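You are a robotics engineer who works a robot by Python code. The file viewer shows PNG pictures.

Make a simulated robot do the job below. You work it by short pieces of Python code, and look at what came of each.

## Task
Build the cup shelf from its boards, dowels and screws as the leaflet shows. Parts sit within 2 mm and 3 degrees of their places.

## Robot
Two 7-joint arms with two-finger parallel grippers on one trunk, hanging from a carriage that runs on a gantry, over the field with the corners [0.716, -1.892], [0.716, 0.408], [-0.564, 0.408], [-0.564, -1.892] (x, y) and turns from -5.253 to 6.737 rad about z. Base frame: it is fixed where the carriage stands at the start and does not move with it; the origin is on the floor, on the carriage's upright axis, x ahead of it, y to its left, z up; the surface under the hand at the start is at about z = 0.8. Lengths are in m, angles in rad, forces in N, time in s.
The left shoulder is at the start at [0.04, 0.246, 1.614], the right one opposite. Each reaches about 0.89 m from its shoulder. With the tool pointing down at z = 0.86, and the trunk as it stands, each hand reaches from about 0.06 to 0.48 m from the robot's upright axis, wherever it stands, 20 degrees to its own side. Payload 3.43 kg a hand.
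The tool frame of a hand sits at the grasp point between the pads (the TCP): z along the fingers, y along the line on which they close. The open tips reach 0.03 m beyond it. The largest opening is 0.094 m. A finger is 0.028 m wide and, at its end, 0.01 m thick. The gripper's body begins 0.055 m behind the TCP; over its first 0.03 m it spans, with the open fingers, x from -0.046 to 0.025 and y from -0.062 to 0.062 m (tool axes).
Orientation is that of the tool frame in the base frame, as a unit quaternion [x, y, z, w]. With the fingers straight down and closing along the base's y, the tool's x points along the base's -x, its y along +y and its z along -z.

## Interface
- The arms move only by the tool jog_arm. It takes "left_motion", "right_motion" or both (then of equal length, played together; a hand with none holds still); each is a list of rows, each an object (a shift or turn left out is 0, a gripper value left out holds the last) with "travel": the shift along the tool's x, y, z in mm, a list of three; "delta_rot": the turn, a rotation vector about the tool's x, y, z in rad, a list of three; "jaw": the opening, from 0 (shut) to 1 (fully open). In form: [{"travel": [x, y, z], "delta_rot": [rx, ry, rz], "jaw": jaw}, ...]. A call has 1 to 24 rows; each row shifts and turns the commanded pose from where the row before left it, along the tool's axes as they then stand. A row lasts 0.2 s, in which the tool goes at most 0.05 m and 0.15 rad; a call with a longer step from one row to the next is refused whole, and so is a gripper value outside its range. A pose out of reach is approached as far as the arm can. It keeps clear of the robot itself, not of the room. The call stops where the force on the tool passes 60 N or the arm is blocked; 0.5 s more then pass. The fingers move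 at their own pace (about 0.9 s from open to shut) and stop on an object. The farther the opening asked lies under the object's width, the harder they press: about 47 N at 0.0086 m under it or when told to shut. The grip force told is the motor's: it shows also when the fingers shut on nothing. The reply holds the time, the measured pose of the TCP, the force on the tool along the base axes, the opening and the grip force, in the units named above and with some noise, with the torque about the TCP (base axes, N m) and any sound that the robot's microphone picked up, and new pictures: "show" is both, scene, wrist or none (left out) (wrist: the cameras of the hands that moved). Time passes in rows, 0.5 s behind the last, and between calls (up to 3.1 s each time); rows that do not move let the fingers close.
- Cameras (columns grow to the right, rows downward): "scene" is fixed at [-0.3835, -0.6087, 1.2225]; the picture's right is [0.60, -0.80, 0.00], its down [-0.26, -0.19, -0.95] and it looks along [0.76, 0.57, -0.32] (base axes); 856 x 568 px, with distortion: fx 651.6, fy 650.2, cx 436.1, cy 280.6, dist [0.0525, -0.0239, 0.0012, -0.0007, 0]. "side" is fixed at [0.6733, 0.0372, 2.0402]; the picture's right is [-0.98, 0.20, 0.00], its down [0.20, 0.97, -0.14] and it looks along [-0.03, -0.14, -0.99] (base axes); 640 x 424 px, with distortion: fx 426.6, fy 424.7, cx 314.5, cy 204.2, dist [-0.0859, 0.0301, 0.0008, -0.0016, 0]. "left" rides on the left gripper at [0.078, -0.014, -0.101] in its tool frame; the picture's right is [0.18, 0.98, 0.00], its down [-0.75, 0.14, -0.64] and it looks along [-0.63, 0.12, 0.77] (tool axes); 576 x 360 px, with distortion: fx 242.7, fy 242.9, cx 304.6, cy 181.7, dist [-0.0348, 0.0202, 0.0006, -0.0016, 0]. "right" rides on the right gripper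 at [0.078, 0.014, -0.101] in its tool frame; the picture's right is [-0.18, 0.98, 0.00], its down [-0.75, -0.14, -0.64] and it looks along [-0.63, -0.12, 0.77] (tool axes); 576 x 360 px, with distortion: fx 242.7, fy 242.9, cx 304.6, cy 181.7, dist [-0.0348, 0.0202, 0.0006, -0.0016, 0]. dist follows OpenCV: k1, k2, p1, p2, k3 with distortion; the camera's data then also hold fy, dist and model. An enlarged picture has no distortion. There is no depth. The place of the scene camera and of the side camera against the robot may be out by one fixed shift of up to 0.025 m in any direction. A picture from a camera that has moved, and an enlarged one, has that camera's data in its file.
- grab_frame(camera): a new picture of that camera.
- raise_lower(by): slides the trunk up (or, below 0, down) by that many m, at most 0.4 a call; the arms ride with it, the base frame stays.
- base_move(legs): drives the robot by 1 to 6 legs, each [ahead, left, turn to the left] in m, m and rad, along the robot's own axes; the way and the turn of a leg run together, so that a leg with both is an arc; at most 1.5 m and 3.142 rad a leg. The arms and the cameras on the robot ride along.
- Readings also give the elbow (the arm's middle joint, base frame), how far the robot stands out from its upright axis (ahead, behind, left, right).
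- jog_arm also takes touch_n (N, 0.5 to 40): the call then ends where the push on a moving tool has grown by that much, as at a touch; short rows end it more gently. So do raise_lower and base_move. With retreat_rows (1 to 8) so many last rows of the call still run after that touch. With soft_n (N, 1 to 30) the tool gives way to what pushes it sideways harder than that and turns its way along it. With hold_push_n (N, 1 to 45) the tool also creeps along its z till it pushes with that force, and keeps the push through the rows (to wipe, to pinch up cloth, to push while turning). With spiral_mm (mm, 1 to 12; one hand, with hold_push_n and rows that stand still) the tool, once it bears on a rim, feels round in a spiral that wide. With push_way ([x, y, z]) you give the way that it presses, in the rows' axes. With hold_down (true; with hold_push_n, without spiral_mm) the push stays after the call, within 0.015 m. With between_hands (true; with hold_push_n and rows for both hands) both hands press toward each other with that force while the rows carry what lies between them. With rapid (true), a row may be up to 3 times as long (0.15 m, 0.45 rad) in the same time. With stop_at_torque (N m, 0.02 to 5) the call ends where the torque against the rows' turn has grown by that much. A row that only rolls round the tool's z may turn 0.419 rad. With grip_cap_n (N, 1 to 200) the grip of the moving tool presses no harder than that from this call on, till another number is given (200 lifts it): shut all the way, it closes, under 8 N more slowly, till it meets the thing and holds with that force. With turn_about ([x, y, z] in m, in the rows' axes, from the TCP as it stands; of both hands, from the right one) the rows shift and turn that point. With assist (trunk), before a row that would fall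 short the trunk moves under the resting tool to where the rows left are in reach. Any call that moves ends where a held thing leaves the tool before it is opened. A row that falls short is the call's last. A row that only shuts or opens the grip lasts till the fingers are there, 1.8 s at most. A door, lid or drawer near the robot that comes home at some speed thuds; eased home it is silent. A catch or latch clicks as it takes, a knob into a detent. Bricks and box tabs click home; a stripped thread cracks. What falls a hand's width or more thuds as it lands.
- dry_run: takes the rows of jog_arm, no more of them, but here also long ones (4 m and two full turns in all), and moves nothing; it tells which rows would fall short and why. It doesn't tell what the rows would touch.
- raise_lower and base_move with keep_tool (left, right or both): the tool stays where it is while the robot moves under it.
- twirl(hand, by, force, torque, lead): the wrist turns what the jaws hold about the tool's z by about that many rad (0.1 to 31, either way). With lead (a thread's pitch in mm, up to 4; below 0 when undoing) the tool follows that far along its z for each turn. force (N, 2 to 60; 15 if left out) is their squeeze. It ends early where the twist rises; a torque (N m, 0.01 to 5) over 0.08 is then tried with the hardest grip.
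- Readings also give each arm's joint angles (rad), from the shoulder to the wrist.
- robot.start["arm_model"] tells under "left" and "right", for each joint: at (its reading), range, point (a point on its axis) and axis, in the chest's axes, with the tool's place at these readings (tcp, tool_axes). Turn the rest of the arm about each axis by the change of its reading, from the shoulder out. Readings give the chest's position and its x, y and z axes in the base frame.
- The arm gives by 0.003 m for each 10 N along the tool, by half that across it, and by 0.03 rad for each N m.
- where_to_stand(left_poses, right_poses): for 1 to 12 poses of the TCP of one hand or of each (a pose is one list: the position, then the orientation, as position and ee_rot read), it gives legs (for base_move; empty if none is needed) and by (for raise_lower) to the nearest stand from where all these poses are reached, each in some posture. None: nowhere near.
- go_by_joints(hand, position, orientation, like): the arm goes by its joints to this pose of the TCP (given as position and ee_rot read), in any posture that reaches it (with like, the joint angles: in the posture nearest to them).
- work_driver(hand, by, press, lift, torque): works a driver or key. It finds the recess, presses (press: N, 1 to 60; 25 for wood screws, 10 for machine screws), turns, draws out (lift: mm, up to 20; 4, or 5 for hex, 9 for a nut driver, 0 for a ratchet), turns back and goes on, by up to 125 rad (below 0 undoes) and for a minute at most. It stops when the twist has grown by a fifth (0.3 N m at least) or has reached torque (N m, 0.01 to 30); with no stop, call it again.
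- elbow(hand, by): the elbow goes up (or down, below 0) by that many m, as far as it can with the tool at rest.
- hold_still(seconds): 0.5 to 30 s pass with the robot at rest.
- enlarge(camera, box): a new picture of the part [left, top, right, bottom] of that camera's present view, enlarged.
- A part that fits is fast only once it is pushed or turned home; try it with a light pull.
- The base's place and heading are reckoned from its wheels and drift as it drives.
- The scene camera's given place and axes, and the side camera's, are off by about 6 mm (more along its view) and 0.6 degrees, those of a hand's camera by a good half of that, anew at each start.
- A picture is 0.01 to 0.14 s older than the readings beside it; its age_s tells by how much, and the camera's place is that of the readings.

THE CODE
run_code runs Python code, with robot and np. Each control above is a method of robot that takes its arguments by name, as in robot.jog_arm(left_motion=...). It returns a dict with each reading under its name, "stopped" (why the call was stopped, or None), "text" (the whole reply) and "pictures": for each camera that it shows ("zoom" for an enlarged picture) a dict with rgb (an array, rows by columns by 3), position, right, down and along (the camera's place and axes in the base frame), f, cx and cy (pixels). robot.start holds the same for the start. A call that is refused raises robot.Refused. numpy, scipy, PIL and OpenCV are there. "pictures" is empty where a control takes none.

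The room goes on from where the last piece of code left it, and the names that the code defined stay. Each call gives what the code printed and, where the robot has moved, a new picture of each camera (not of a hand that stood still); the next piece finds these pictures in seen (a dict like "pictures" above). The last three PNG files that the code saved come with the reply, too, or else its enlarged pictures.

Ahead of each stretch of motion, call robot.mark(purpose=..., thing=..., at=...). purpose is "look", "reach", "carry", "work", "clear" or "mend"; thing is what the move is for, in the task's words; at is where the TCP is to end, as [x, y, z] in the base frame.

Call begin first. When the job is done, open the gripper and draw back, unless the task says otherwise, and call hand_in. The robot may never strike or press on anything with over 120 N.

Request:
begin()

```text
The code runs in /workdir/runs/start0.
time: 0.0
left_position: [0.4518, 0.0982, 1.0699]
left_ee_rot: [-0.001, 1.0, 0.001, 0.001]
left_wrist_force: [0.2, 0.6, 1.0]
left_wrist_torque: [0.0, 0.02, 0.0]
left_grip_width: 0.094
left_grip_force: 0.1
left_joint angles: [0.127, -0.045, -0.335, 1.461, -0.031, -1.597, 0.37]
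left_elbow: [0.1136, 0.2244, 1.2787]
right_position: [0.4941, -0.2239, 1.1252]
right_ee_rot: [0.0, 1.0, -0.001, 0.001]
right_wrist_force: [-0.4, 0.2, 0.9]
right_wrist_torque: [0.01, -0.01, 0.03]
right_grip_width: 0.094
right_grip_force: 0.2
right_joint angles: [0.183, -0.002, -0.066, 1.555, 0.058, -1.738, 0.009]
right_elbow: [0.1292, -0.2407, 1.2856]
trunk travel left (down, up): [-0.767, 0.014]
robot x, y, heading: [-0.0042, -0.003, 0.001]
stands out: [0.539, 0.094, 0.306, 0.304]
chest position: [0.0004, 0.0008, 1.6137]
chest axes: [[1.0, 0.0, 0.0], [0.0, 1.0, 0.0], [0.0, 0.0, 1.0]]
at 0 s; pictures: scene, right, left, side
```

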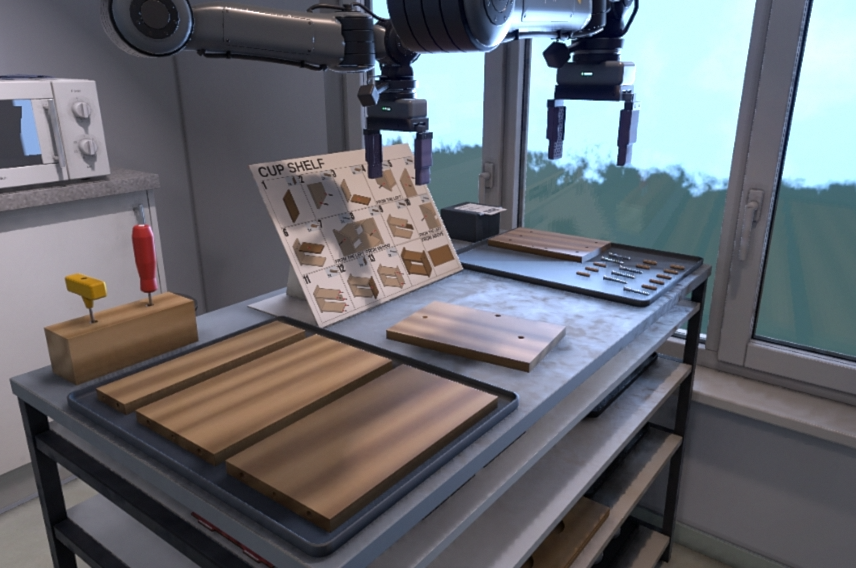

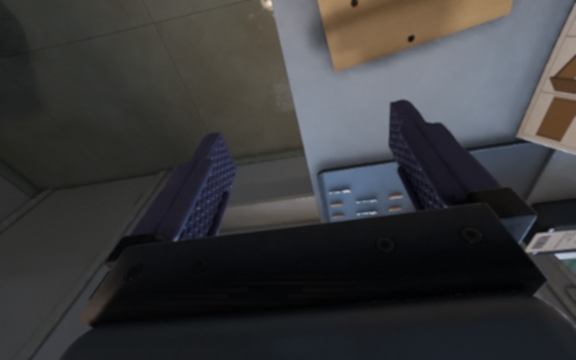

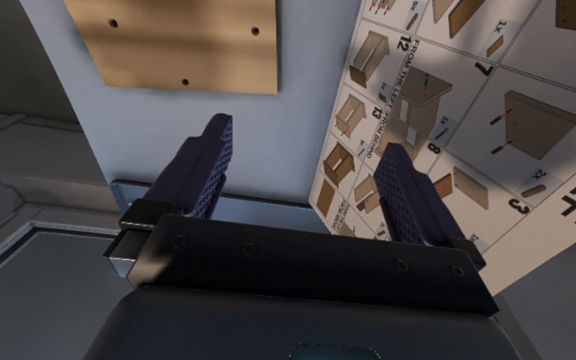

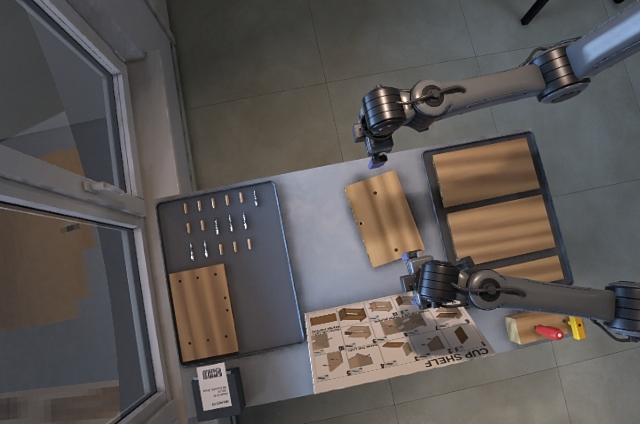

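```python
from PIL import Image
import json
print(robot.start.keys())
print(robot.start['arm_model'])
def save(p,name):
    Image.fromarray(np.asarray(p['rgb']).astype(np.uint8)).save(name)
r=robot.enlarge(camera='scene',box=[240,130,480,335])
print(r['pictures'].keys(), {k:v for k,v in r['pictures']['zoom'].items() if k!='rgb'}, r['pictures']['zoom']['rgb'].shape)
save(r['pictures']['zoom'],'a.png')
r=robot.enlarge(camera='side',box=[295,285,505,400])
save(r['pictures']['zoom'],'b.png')
```

```text
dict_keys(['stopped', 'text', 'time', 'left_position', 'left_ee_rot', 'left_wrist_force', 'left_wrist_torque', 'left_grip_width', 'left_grip_force', 'left_joint angles', 'left_elbow', 'right_position', 'right_ee_rot', 'right_wrist_force', 'right_wrist_torque', 'right_grip_width', 'right_grip_force', 'right_joint angles', 'right_elbow', 'trunk travel left (down, up)', 'robot x, y, heading', 'stands out', 'chest position', 'chest axes', 'pictures', 'arm_model'])
{'left': {'at': [0.12776, -0.04573, -0.33563, 1.46067, -0.03142, -1.59628, 0.36966], 'range': [[-1.15192, 2.96706], [-0.40143, 2.56563], [-2.56563, 2.56563], [0.03491, 2.51327], [-1.46608, 1.46608], [-2.00713, 2.00713], [-3.00197, 3.00197]], 'point': [[0.04, 0.1732, 0.0], [0.04, 0.2462, 0.0], [0.0529, 0.2415, -0.1007], [0.1124, 0.2204, -0.3314], [0.38, 0.1262, -0.3555], [0.4528, 0.0979, -0.3535], [0.4529, 0.0979, -0.4085]], 'axis': [[0.0, -1.0, 0.0], [0.9918, 0.0, 0.1275], [-0.1273, 0.0457, 0.9908], [-0.3321, -0.9432, 0.0008], [-0.0238, 0.0092, 0.9997], [-0.3615, -0.9324, 0.0], [-0.0001, 0.0, 1.0]], 'slides': [False, False, False, False, False, False, False], 'tcp': [0.4529, 0.0979, -0.5435], 'tool_axes': [[-1.0, 0.0001, -0.0001], [0.0001, 1.0, 0.0], [0.0001, 0.0, -1.0]]}, 'right': {'at': [0.18361, -0.00244, -0.0665, 1.55439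, 0.05777, -1.738, 0.0089], 'range': [[-1.15192, 2.96706], [-0.40143, 2.56563], [-2.56563, 2.56563], [0.03491, 2.51327], [-1.46608, 1.46608], [-2.00713, 2.00713], [-3.00197, 3.00197]], 'point': [[0.04, -0.1732, 0.0], [0.04, -0.2462, 0.0], [0.0586, -0.2459, -0.0999], [0.1326, -0.2433, -0.3274], [0.4162, -0.2244, -0.3112], [0.4933, -0.2237, -0.2981], [0.4933, -0.2237, -0.3531]], 'axis': [[0.0, -1.0, 0.0], [-0.9832, 0.0, -0.1826], [0.1826, 0.0025, -0.9832], [0.0657, -0.9978, 0.0097], [0.1665, 0.0014, -0.986], [0.0088, -1.0, 0.0], [0.0, 0.0, -1.0]], 'slides': [False, False, False, False, False, False, False], 'tcp': [0.4933, -0.2237, -0.4881], 'tool_axes': [[-1.0, 0.0001, 0.0], [0.0001, 1.0, 0.0], [0.0, 0.0, -1.0]]}}
dict_keys(['zoom']) {'position': array([-0.3835, -0.6087,  1.2225]), 'right': array([ 0.5983, -0.8013,  0.    ]), 'down': array([-0.2567, -0.1917, -0.9473]), 'along': array([ 0.759 ,  0.5667, -0.3204]), 'f': 1806.3, 'cx': 637.5, 'cy': 417.5, 'age_s': 0.051} (569, 856, 3)
at 0 s; pictures: a.png, b.png
```

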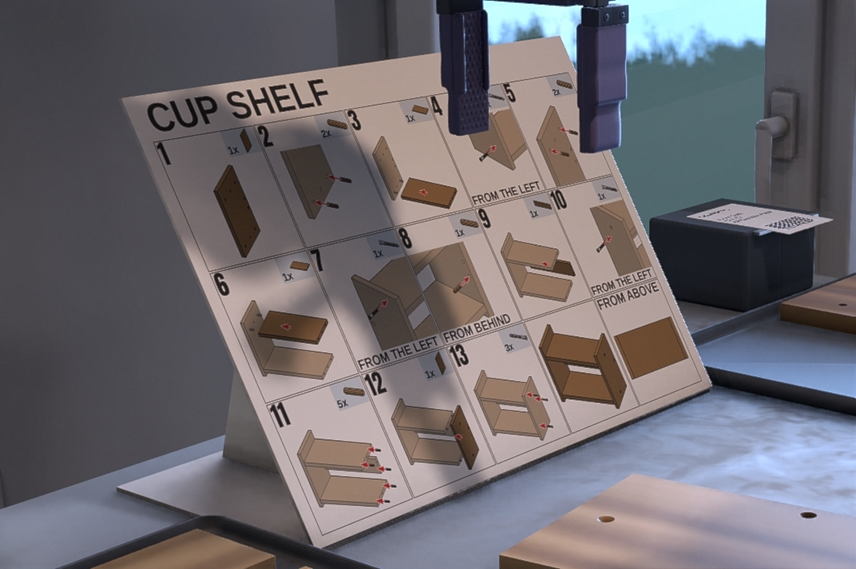

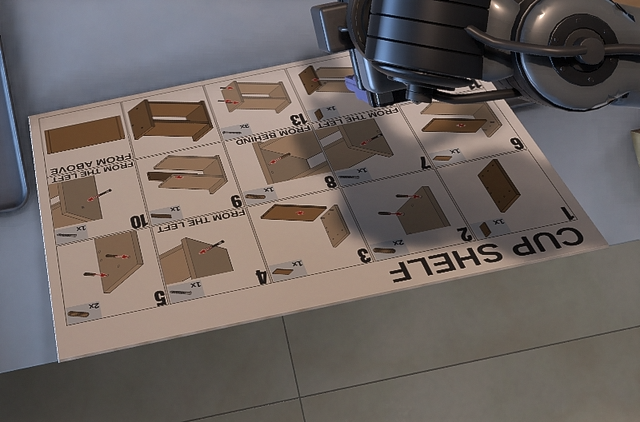

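```python
import cv2
def zoom(cam,box,name=None):
    r=robot.enlarge(camera=cam,box=box)
    p=r['pictures']['zoom']
    if name: save(p,name)
    return p
z1=zoom('scene',[250,160,370,240],'a.png')
z2=zoom('scene',[340,145,460,225],'b.png')
z3=zoom('scene',[275,205,395,285],'c.png')
```

```text
at 0 s; pictures: a.png, b.png, c.png
```

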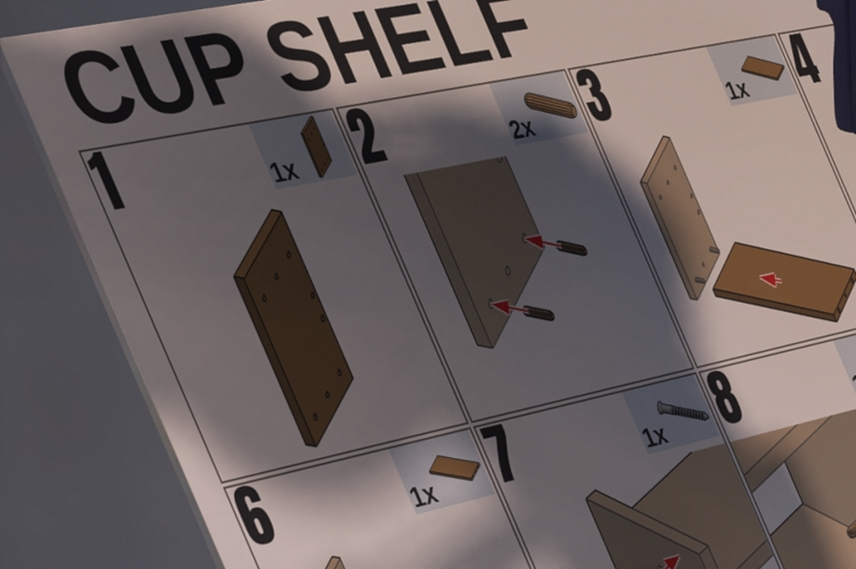

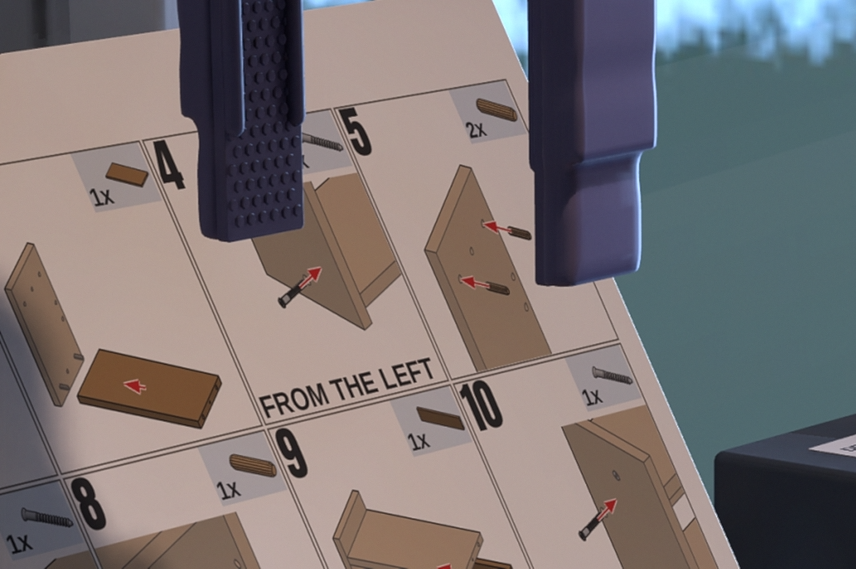

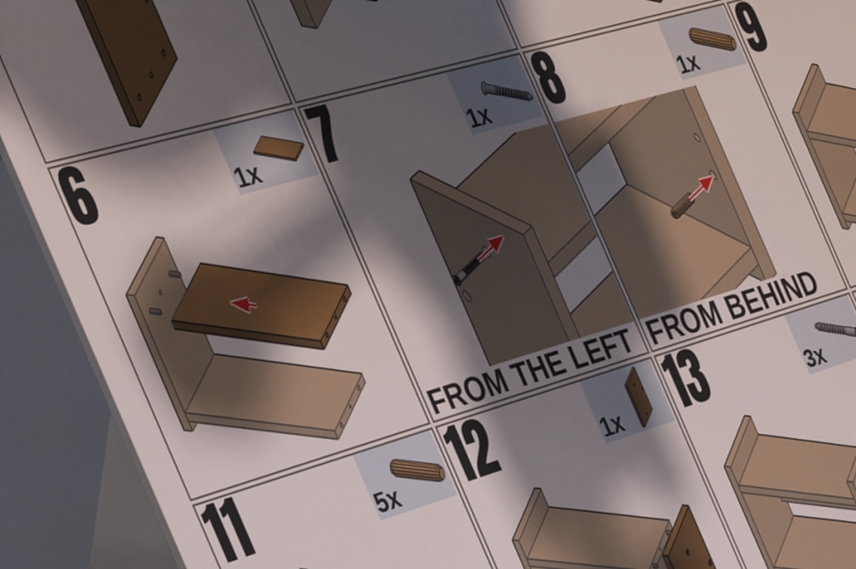

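```python
z4=zoom('scene',[355,190,475,270],'a.png')
z5=zoom('scene',[290,245,410,325],'b.png')
z6=zoom('scene',[355,220,475,300],'c.png')
```

```text
at 0 s; pictures: a.png, b.png, c.png
```

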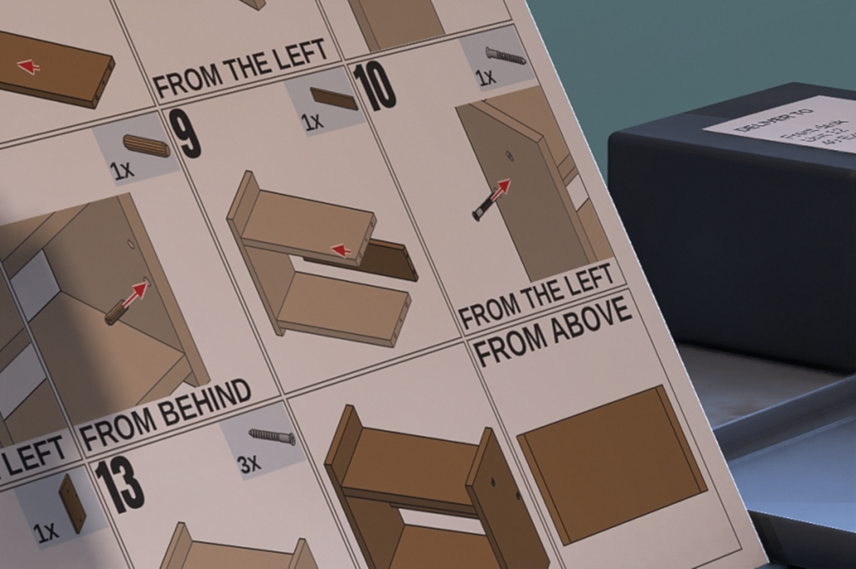

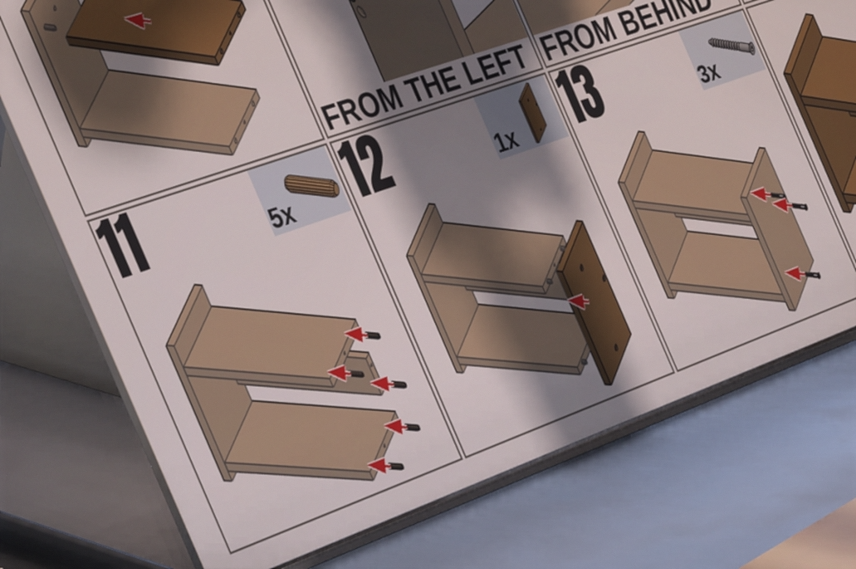

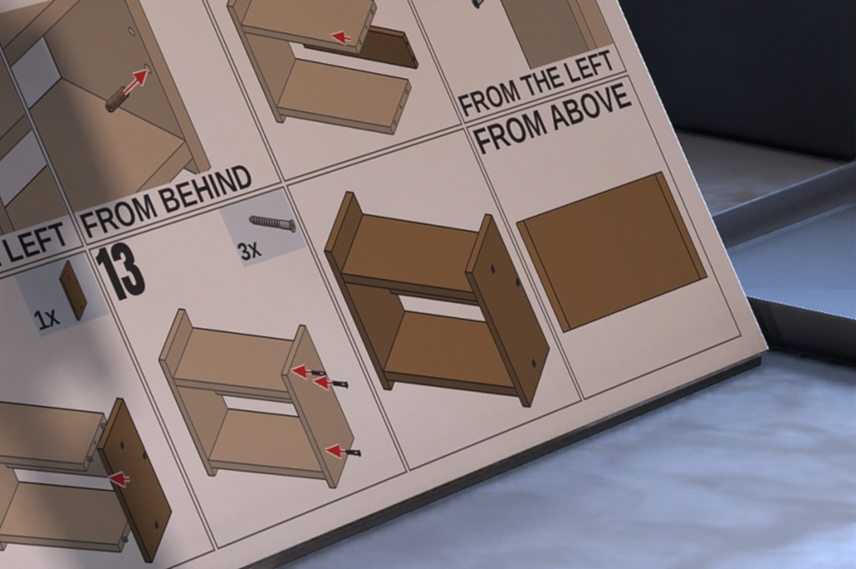

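```python
s1=zoom('side',[150,175,310,281],'a.png')
s2=zoom('side',[150,260,310,366],'b.png')
s3=zoom('side',[310,165,470,271],'c.png')
```

```text
at 0 s; pictures: a.png, b.png, c.png
```

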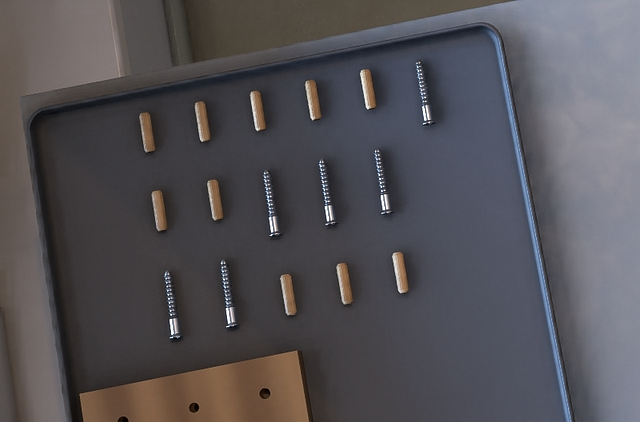

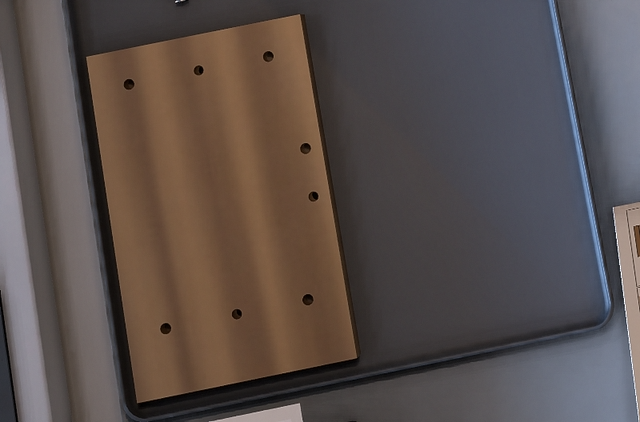

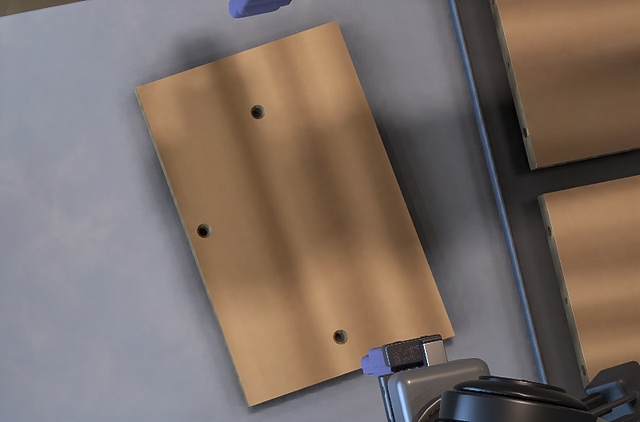

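```python
s4=zoom('side',[400,120,640,290],'a.png')
s5=zoom('side',[490,285,610,365],'b.png')
s6=zoom('scene',[20,190,260,390],'c.png')
```

```text
at 0 s; pictures: a.png, b.png, c.png
```

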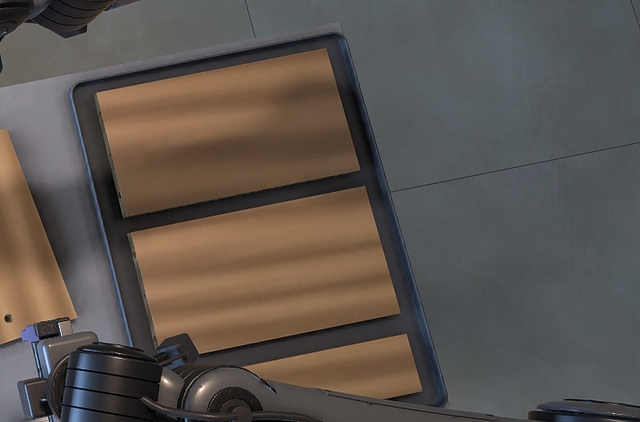

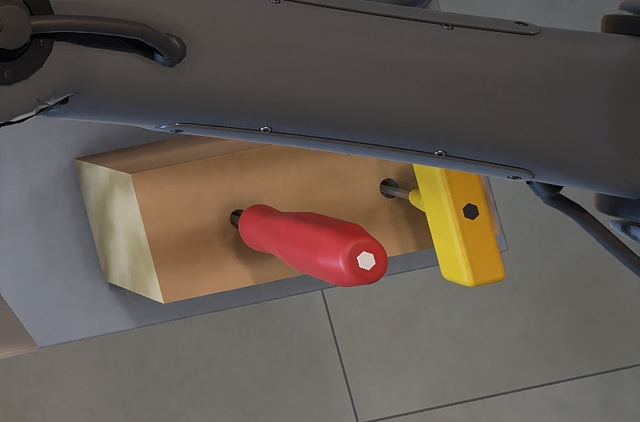

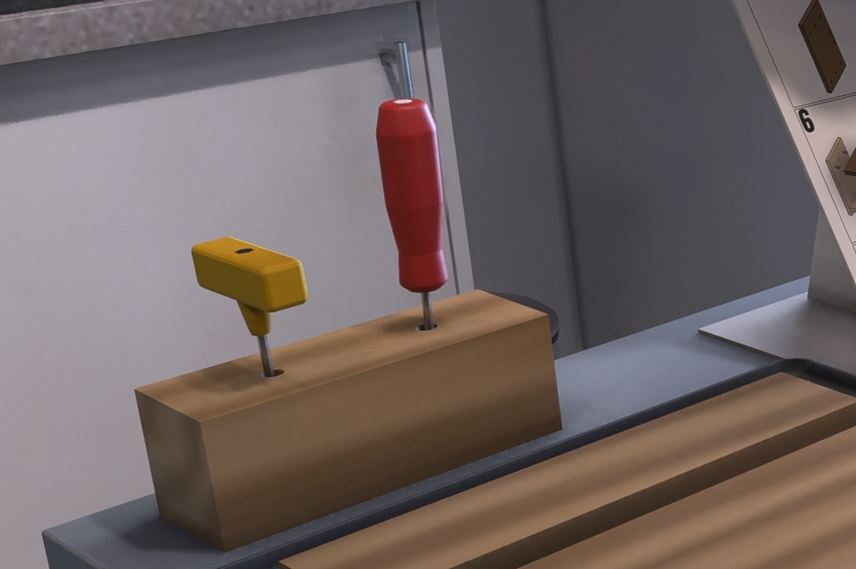

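```python
import time
from scipy.spatial.transform import Rotation as Rot
np.set_printoptions(precision=4,suppress=True,linewidth=160)
for c,p in robot.start['pictures'].items():
    print(c,{k:v for k,v in p.items() if k!='rgb'})
r=robot.grab_frame(camera='left')
print(r.keys()); print(r['text'])
r=robot.enlarge(camera='left',box=[200,80,420,220]); print(r.keys()); print(r['text'])
print([m for m in dir(robot) if not m.startswith('_')])
```

```text
scene {'position': array([-0.3835, -0.6087,  1.2225]), 'right': array([ 0.5983, -0.8013,  0.    ]), 'down': array([-0.2567, -0.1917, -0.9473]), 'along': array([ 0.759 ,  0.5667, -0.3204]), 'f': 651.6, 'cx': 436.1, 'cy': 280.6, 'fy': 650.2, 'dist': array([ 0.0525, -0.0239,  0.0012, -0.0007,  0.    ]), 'model': 'radial', 'age_s': 0.051}
right {'position': array([ 0.4155, -0.2096,  1.2279]), 'right': array([0.1863, 0.9825, 0.0024]), 'down': array([ 0.753 , -0.1443,  0.6421]), 'along': array([ 0.6312, -0.1179, -0.7666]), 'f': 242.7, 'cx': 304.6, 'cy': 181.7, 'fy': 242.9, 'dist': array([-0.0348,  0.0202,  0.0006, -0.0016,  0.    ]), 'model': 'radial', 'age_s': 0.028}
left {'position': array([0.3754, 0.0833, 1.1716]), 'right': array([-0.1853,  0.9827,  0.0006]), 'down': array([0.7529, 0.1416, 0.6428]), 'along': array([ 0.6315,  0.1195, -0.7661]), 'f': 242.7, 'cx': 304.6, 'cy': 181.7, 'fy': 242.9, 'dist': array([-0.0348,  0.0202,  0.0006, -0.0016,  0.    ]), 'model': 'radial', 'age_s': 0.037}
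side {'position': array([0.6733, 0.0372, 2.0402]), 'right': array([-0.9803,  0.1976,  0.    ]), 'down': array([ 0.1956,  0.9702, -0.1433]), 'along': array([-0.0283, -0.1404, -0.9897]), 'f': 426.6, 'cx': 314.5, 'cy': 204.2, 'fy': 424.7, 'dist': array([-0.0859,  0.0301,  0.0008, -0.0016,  0.    ]), 'model': 'radial', 'age_s': 0.07}
dict_keys(['stopped', 'text', 'taken', 'pictures'])
taken
dict_keys(['stopped', 'text', '2.53 times; it has an f, cx and cy of its own', 'pictures'])
2.53 times; it has an f, cx and cy of its own
['Refused', 'start']
at 0 s; pictures: 017_zoom.png
```

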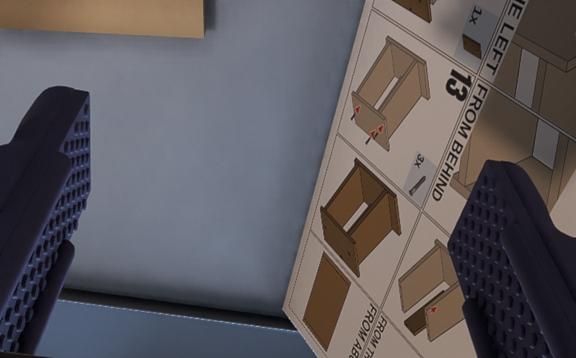

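```python
lib = r'''
import numpy as np, cv2, pickle
from PIL import Image, ImageDraw
from scipy.spatial.transform import Rotation as Rot
from scipy.optimize import least_squares
def A(*a): return np.array(a,float)
def unit(v): v=np.asarray(v,float); return v/np.linalg.norm(v)
def save(p,name):
    im=p['rgb'] if isinstance(p,dict) else p
    Image.fromarray(np.asarray(im).astype(np.uint8)).save(name)
def zoom(cam,box,name=None):
    r=robot.enlarge(camera=cam,box=[int(round(b)) for b in box])
    p=dict(r['pictures']['zoom']); p['cam']=cam
    if name: save(p,name)
    return p
def camR(p):
    M=np.array([p['right'],p['down'],p['along']],float).T
    u,s,vt=np.linalg.svd(M); return u@vt
def Kd(p):
    K=np.array([[p['f'],0,p['cx']],[0,p.get('fy',p['f']),p['cy']],[0,0,1]],float)
    d=np.array(p['dist'],float) if 'dist' in p else np.zeros(5)
    return K,d
def ray(p,uv):
    K,d=Kd(p)
    uv=np.asarray(uv,float).reshape(-1,1,2)
    n=cv2.undistortPoints(uv,K,d).reshape(-1,2)
    v=np.c_[n,np.ones(len(n))]@camR(p).T
    v/=np.linalg.norm(v,axis=1)[:,None]
    return v[0] if len(v)==1 else v
def proj(p,X):
    K,d=Kd(p); X=np.asarray(X,float); one=X.ndim==1
    Xc=(X.reshape(-1,3)-p['position'])@camR(p)
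    uv=cv2.projectPoints(Xc.reshape(-1,1,3),np.zeros(3),np.zeros(3),K,d)[0].reshape(-1,2)
    return uv[0] if one else uv
def onz(p,uv,z):
    v=np.atleast_2d(ray(p,uv)); o=np.asarray(p['position'],float)
    X=o+v*((z-o[2])/v[:,2])[:,None]
    return X[0] if len(X)==1 else X
def onplane(p,uv,P0,n):
    v=np.atleast_2d(ray(p,uv)); o=np.asarray(p['position'],float)
    X=o+v*(((np.asarray(P0)-o)@n)/(v@n))[:,None]
    return X[0] if len(X)==1 else X
def tri(obs):
    Am=np.zeros((3,3)); b=np.zeros(3)
    for p,uv in obs:
        v=ray(p,uv); M=np.eye(3)-np.outer(v,v); Am+=M; b+=M@p['position']
    X=np.linalg.solve(Am,b)
    res=[np.linalg.norm(np.cross(X-p['position'],ray(p,uv))) for p,uv in obs]
    return X,np.array(res)
def warp(p,O,U,V,w,h,s):
    """picture of the plane O+u*U+v*V, s m per px"""
    uu,vv=np.meshgrid(np.arange(w),np.arange(h))
    X=np.asarray(O)+uu.reshape(-1,1)*s*np.asarray(U)+vv.reshape(-1,1)*s*np.asarray(V)
    Xc=(X-p['position'])@camR(p)
    x=Xc[:,0]/Xc[:,2]; y=Xc[:,1]/Xc[:,2]
    K,d=Kd(p); r2=x*x+y*y; k=1+d[0]*r2+d[1]*r2*r2+d[4]*r2**3
    xd=x*k+2*d[2]*x*y+d[3]*(r2+2*x*x); yd=y*k+d[2]*(r2+2*y*y)+2*d[3]*x*y
    mx=(K[0,0]*xd+K[0,2]).reshape(h,w).astype(np.float32); my=(K[1,1]*yd+K[1,2]).reshape(h,w).astype(np.float32)
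    bad=(Xc[:,2]<=0).reshape(h,w); mx[bad]=-10
    return cv2.remap(np.asarray(p['rgb']).astype(np.uint8),mx,my,cv2.INTER_CUBIC)
def gam(im,g=0.7):
    return (255*(np.asarray(im)/255.)**g).astype(np.uint8)
'''
open('lib.py','w').write(lib); exec(lib)
zl=zoom('scene',[240,130,480,335])
c=np.array([[122,98],[560,36],[712,388],[314,548]],float)
cs=proj(robot.start['pictures']['scene'],zl['position']+ray(zl,c))
print(cs)
W,H=1800,1250
mos=np.zeros((H,W,3),np.uint8)
dst=np.array([[0,0],[W,0],[W,H],[0,H]],np.float32)
rays=ray(zl,c)
for z in [zl,z1,z2,z3,z4,z5,z6]:
    src=proj(z,z['position']+rays).astype(np.float32)
    Hm=cv2.getPerspectiveTransform(src,dst)
    im=cv2.warpPerspective(z['rgb'].astype(np.uint8),Hm,(W,H),flags=cv2.INTER_CUBIC)
    m=cv2.warpPerspective(np.ones(z['rgb'].shape[:2],np.uint8),Hm,(W,H),flags=cv2.INTER_NEAREST)
    m=cv2.erode(m,np.ones((7,7)))>0
    mos[m]=im[m]
save(gam(mos,0.65),'a.png')
```

```text
[[249.049  165.0371]
 [408.0674 143.0442]
 [462.9742 269.9826]
 [319.1103 327.7145]]
at 0 s; pictures: a.png
```

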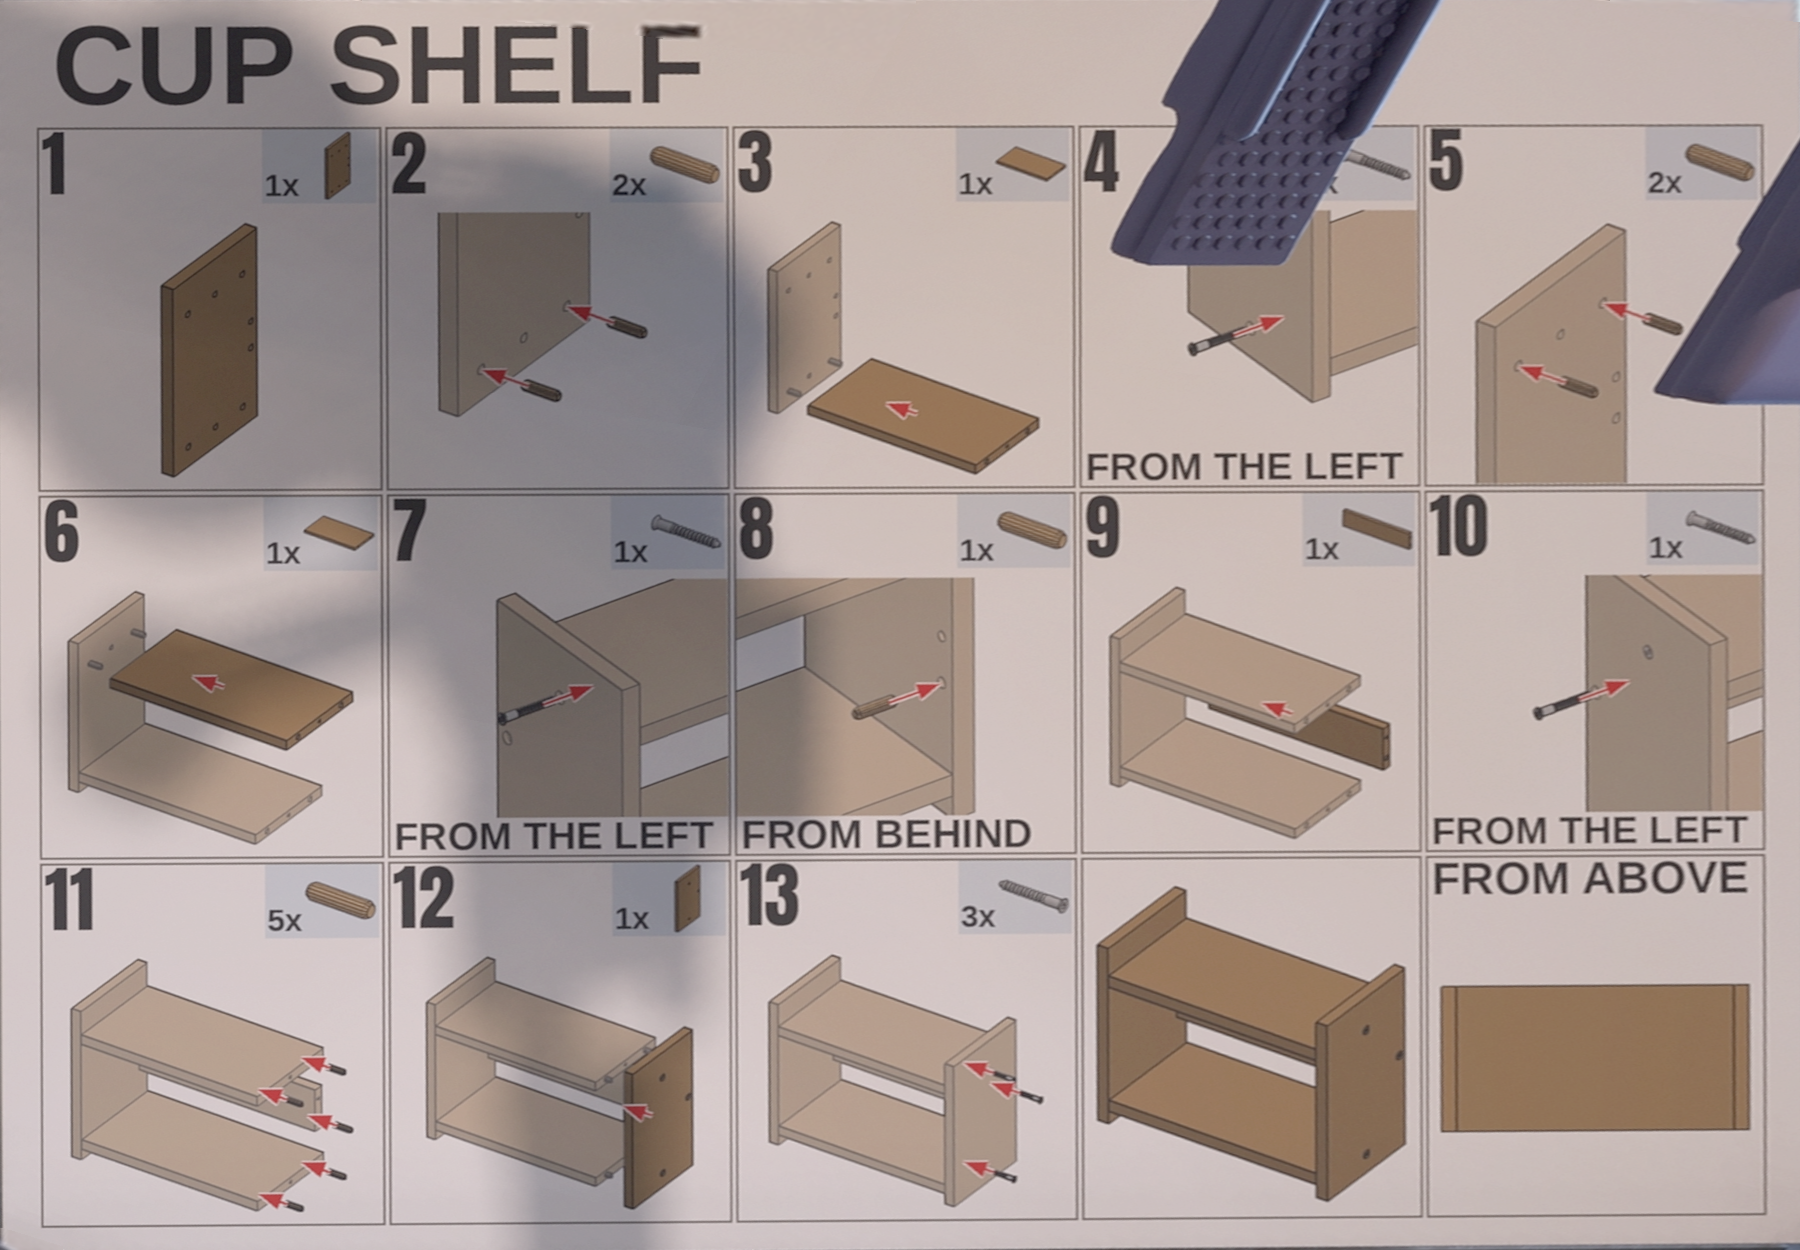

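```python
e1=zoom('scene',[85,370,245,476]); e2=zoom('scene',[210,440,350,535]); e3=zoom('scene',[570,235,710,310])
save(gam(e1['rgb'],0.55),'a.png'); save(gam(e2['rgb'],0.55),'b.png'); save(e3,'c.png')
```

```text
at 0 s; pictures: a.png, b.png, c.png
```

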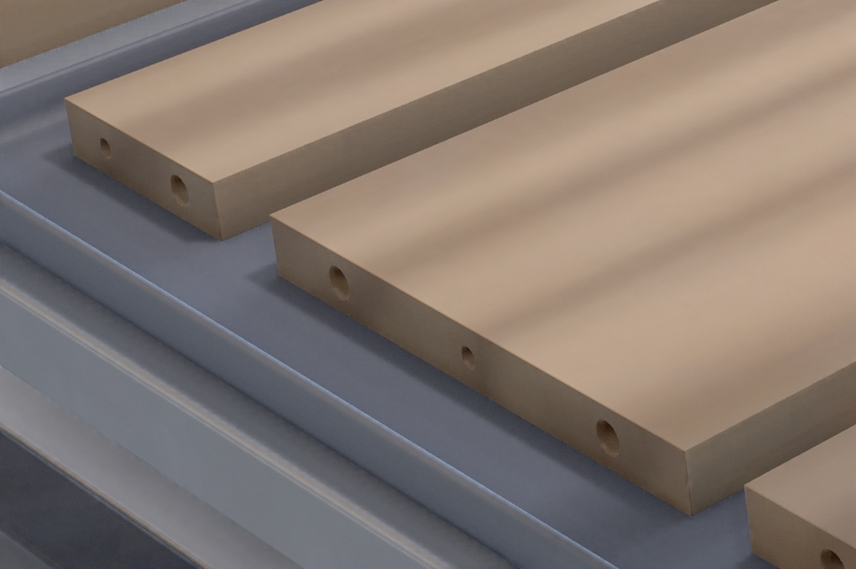

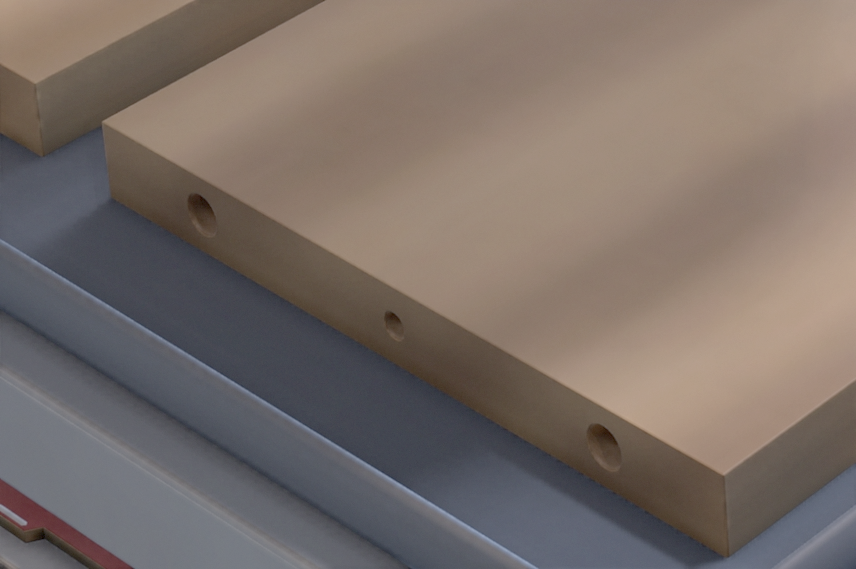

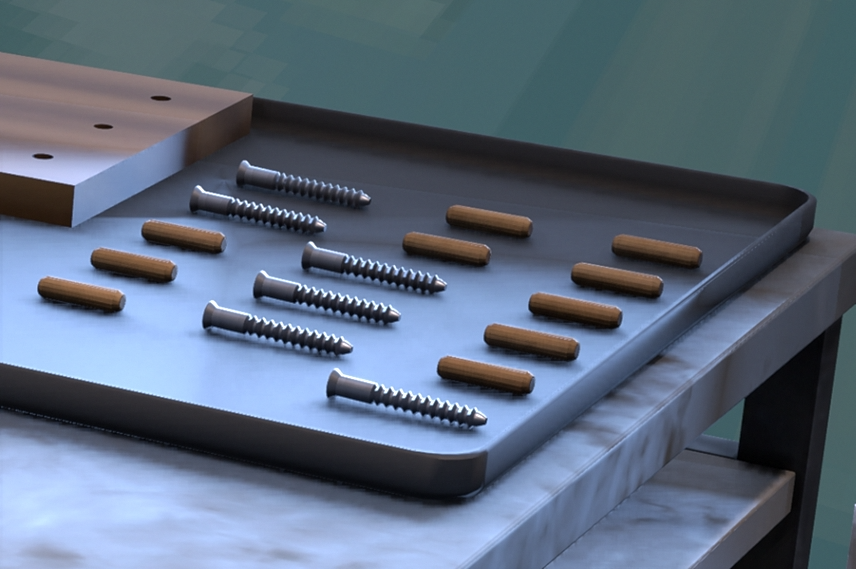

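```python
m1=zoom('scene',[378,275,574,390],'a.png')
m2=zoom('left',[50,0,290,150],'b.png')
m3=zoom('right',[300,0,540,150],'c.png')
```

```text
at 0 s; pictures: a.png, b.png, c.png
```

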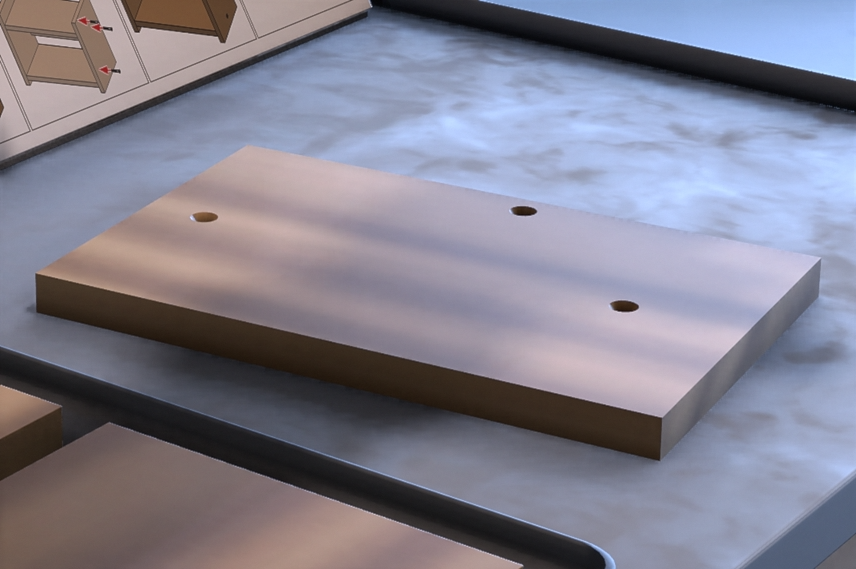

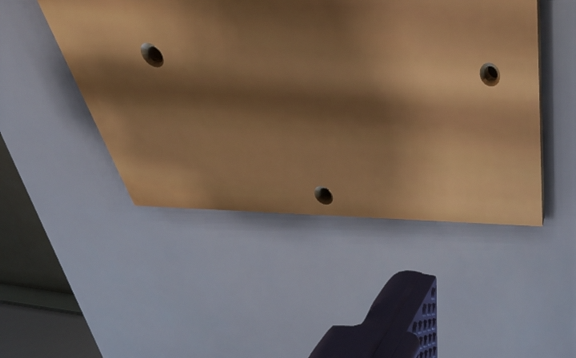

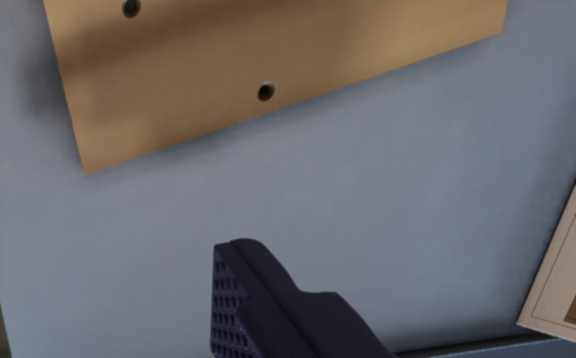

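```python
f1=zoom('scene',[335,75,465,195]); f2=zoom('scene',[525,55,655,175]); f3=zoom('side',[335,115,440,185])
save(gam(f1['rgb'],0.6),'a.png');save(gam(f2['rgb'],0.6),'b.png');save(gam(f3['rgb'],0.7),'c.png')
```

```text
at 0 s; pictures: a.png, b.png, c.png
```

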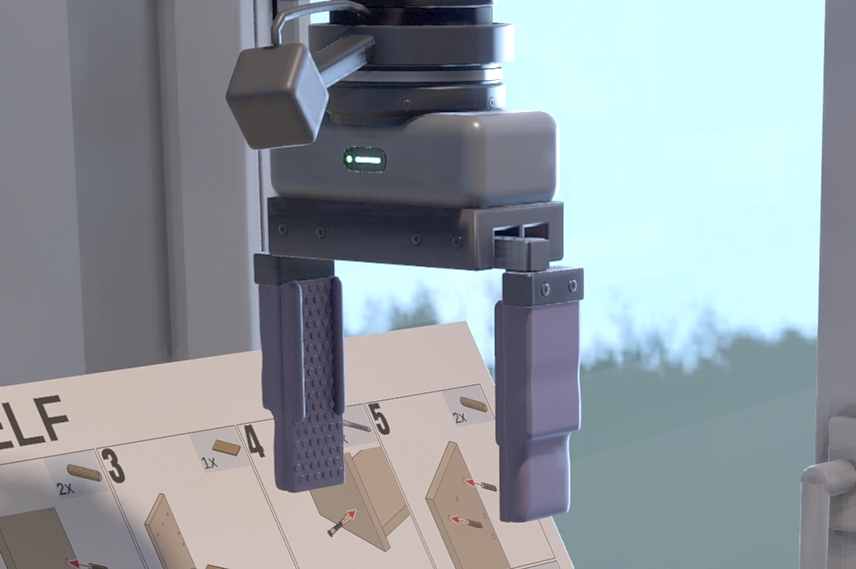

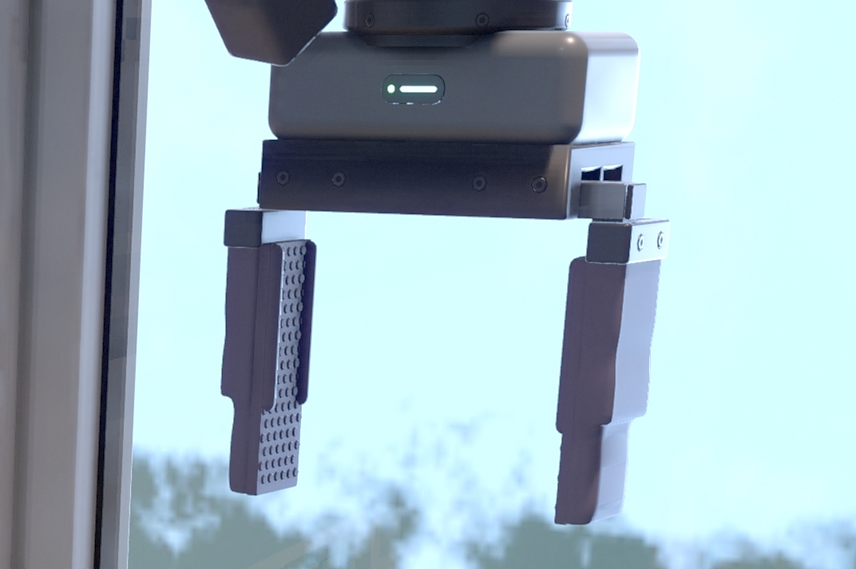

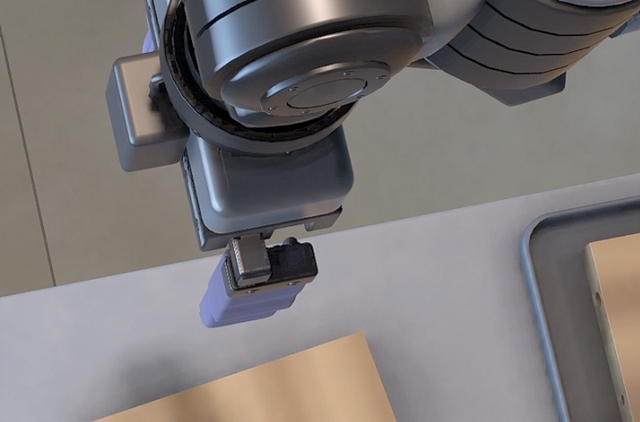

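```python
obs={
 'L_c1':[(m1,(820.5,258)),(m2,(136,205)),(m3,(85,174)),(s3,(136,88))],
 'L_c2':[(m1,(247,145.5)),(m2,(542,225.5)),(m3,(503,31)),(s3,(250,405))],
 'L_c3':[(m1,(36,274)),(s3,(454.5,336))],
 'L_c4':[(m1,(662,417)),(s3,(336,21))],
 'L_hT':[(m1,(624.5,306)),(m2,(151.5,55)),(m3,(131,7)),(s3,(257.5,112))],
 'L_hB':[(m1,(204.5,217)),(m2,(490,74.5)),(s3,(340.5,337))],
 'L_hR':[(m1,(523.5,211)),(m2,(323.5,195.5)),(m3,(266,91.5)),(s3,(204,231))],
}
for k,o in obs.items():
    X,res=tri(o); print(k,X,res*1000)
    if len(o)==4: print('    hands only',tri(o[1:3])[0],' fixed only',tri([o[0],o[3]]))
def overlay(p,pts=None,segs=None,g=0.7,sc=1,name=None):
    im=gam(p['rgb'],g).copy()
    if sc!=1: im=cv2.resize(im,None,fx=sc,fy=sc,interpolation=cv2.INTER_CUBIC)
    f=lambda X:(proj(p,X)+0.5)*sc-0.5
    for s in (segs if segs is not None else []):
        q=f(np.linspace(s[0],s[1],8))
        if np.abs(q).max()<2e4: cv2.polylines(im,[np.round(q*16).astype(np.int32)],False,(0,255,0),1,cv2.LINE_AA,4)
    for X in (pts if pts is not None else []):
        q=f(np.asarray(X,float))
        if np.abs(q).max()<2e4: cv2.circle(im,tuple(np.round(q*16).astype(int).tolist()),32,(255,0,0),1,cv2.LINE_AA,4)
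    if name: save(im,name)
    return im
def pose_of(r,h): return np.array(r[h+'_position'],float),Rot.from_quat(r[h+'_ee_rot']).as_matrix()
def boxsegs(P,R,lo,hi):
    c=np.array([[x,y,z] for x in (lo[0],hi[0]) for y in (lo[1],hi[1]) for z in (lo[2],hi[2])])@R.T+P
    return [(c[i],c[j]) for i in range(8) for j in range(i) if bin(i^j).count('1')==1]
def handsegs(P,R,w):
    return boxsegs(P,R,(-.014,w/2,0),(.014,w/2+.01,.03))+boxsegs(P,R,(-.014,-w/2-.01,0),(.014,-w/2,.03))+boxsegs(P,R,(-.046,-.062,-.085),(.025,.062,-.055))
PL,RL=pose_of(robot.start,'left'); PR,RR=pose_of(robot.start,'right')
overlay(f1,[PL+RL@A(.078,-.014,-.101)],handsegs(PL,RL,.094),name='a.png'); overlay(f2,[PR+RR@A(.078,.014,-.101)],handsegs(PR,RR,.094),name='b.png'); overlay(f3,[PR+RR@A(.078,.014,-.101)],handsegs(PR,RR,.094),name='c.png');
```

```text
L_c1 [ 0.5435 -0.1793  0.8058] [4.5177 5.2219 3.4571 7.7871]
    hands only [ 0.5419 -0.1799  0.8115]  fixed only (array([ 0.5444, -0.1772,  0.803 ]), array([0.0058, 0.0058]))
L_c2 [0.51   0.0709 0.8079] [8.0568 4.4104 7.7427 4.722 ]
    hands only [0.5043 0.0677 0.8239]  fixed only (array([0.5124, 0.071 , 0.8037]), array([0.0058, 0.0058]))
L_c3 [0.3543 0.0516 0.8042] [6.0576 6.0576]
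L_c4 [ 0.3855 -0.1973  0.8043] [5.6747 5.6747]
L_hT [ 0.4567 -0.1434  0.8072] [4.9407 5.7521 5.4288 7.9465]
    hands only [ 0.4549 -0.144   0.8151]  fixed only (array([ 0.4591, -0.1409,  0.8039]), array([0.0058, 0.0058]))
L_hB [0.4362 0.0333 0.8055] [4.7482 3.3331 7.7555]
L_hR [ 0.516  -0.0627  0.8068] [6.269  5.472  5.0127 6.9099]
    hands only [ 0.5124 -0.0633  0.8175]  fixed only (array([ 0.5179, -0.0613,  0.8035]), array([0.0061, 0.0061]))
at 0 s; pictures: a.png, b.png, c.png
```

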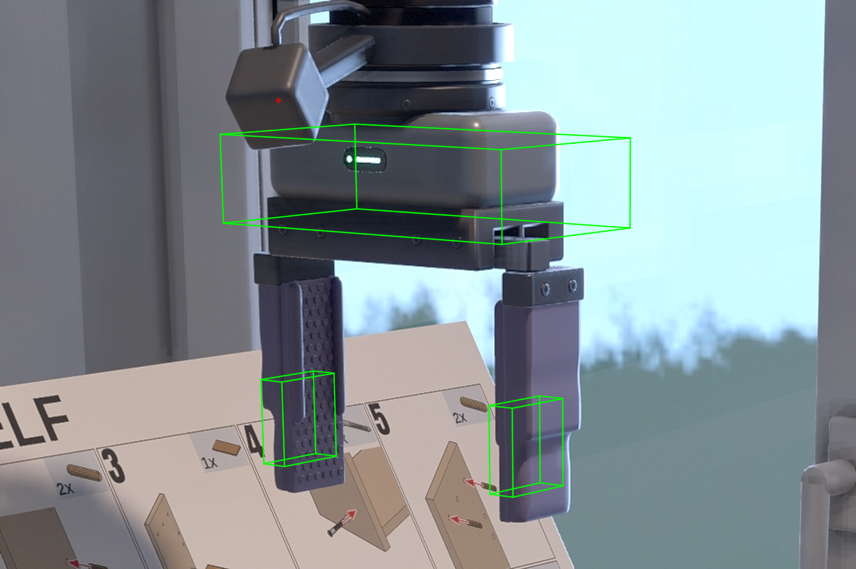

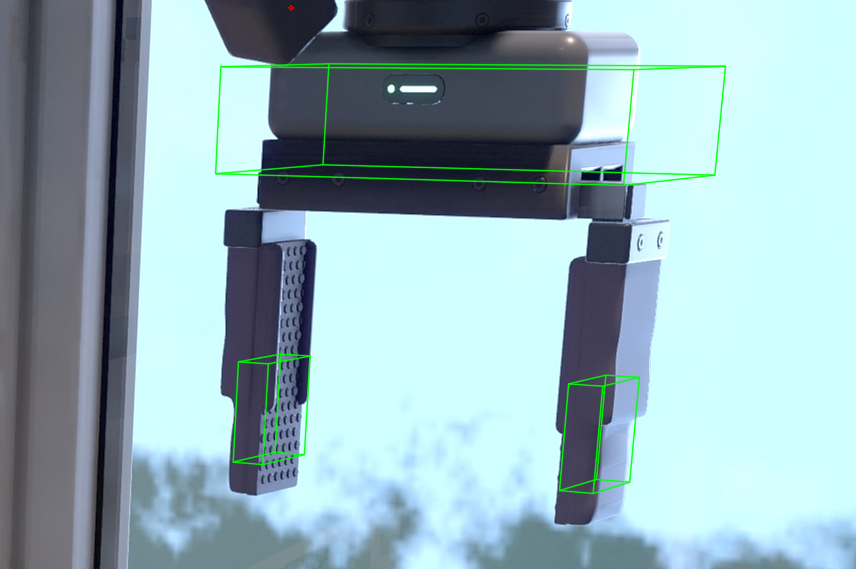

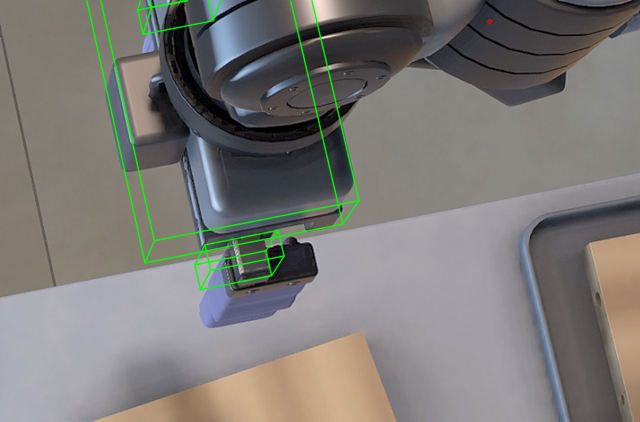

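```python
g1=zoom('scene',[250,305,530,440],'a.png')
g2=zoom('scene',[480,205,720,320],'b.png')
g3=zoom('side',[470,215,630,321],'c.png')
```

```text
at 0 s; pictures: a.png, b.png, c.png
```

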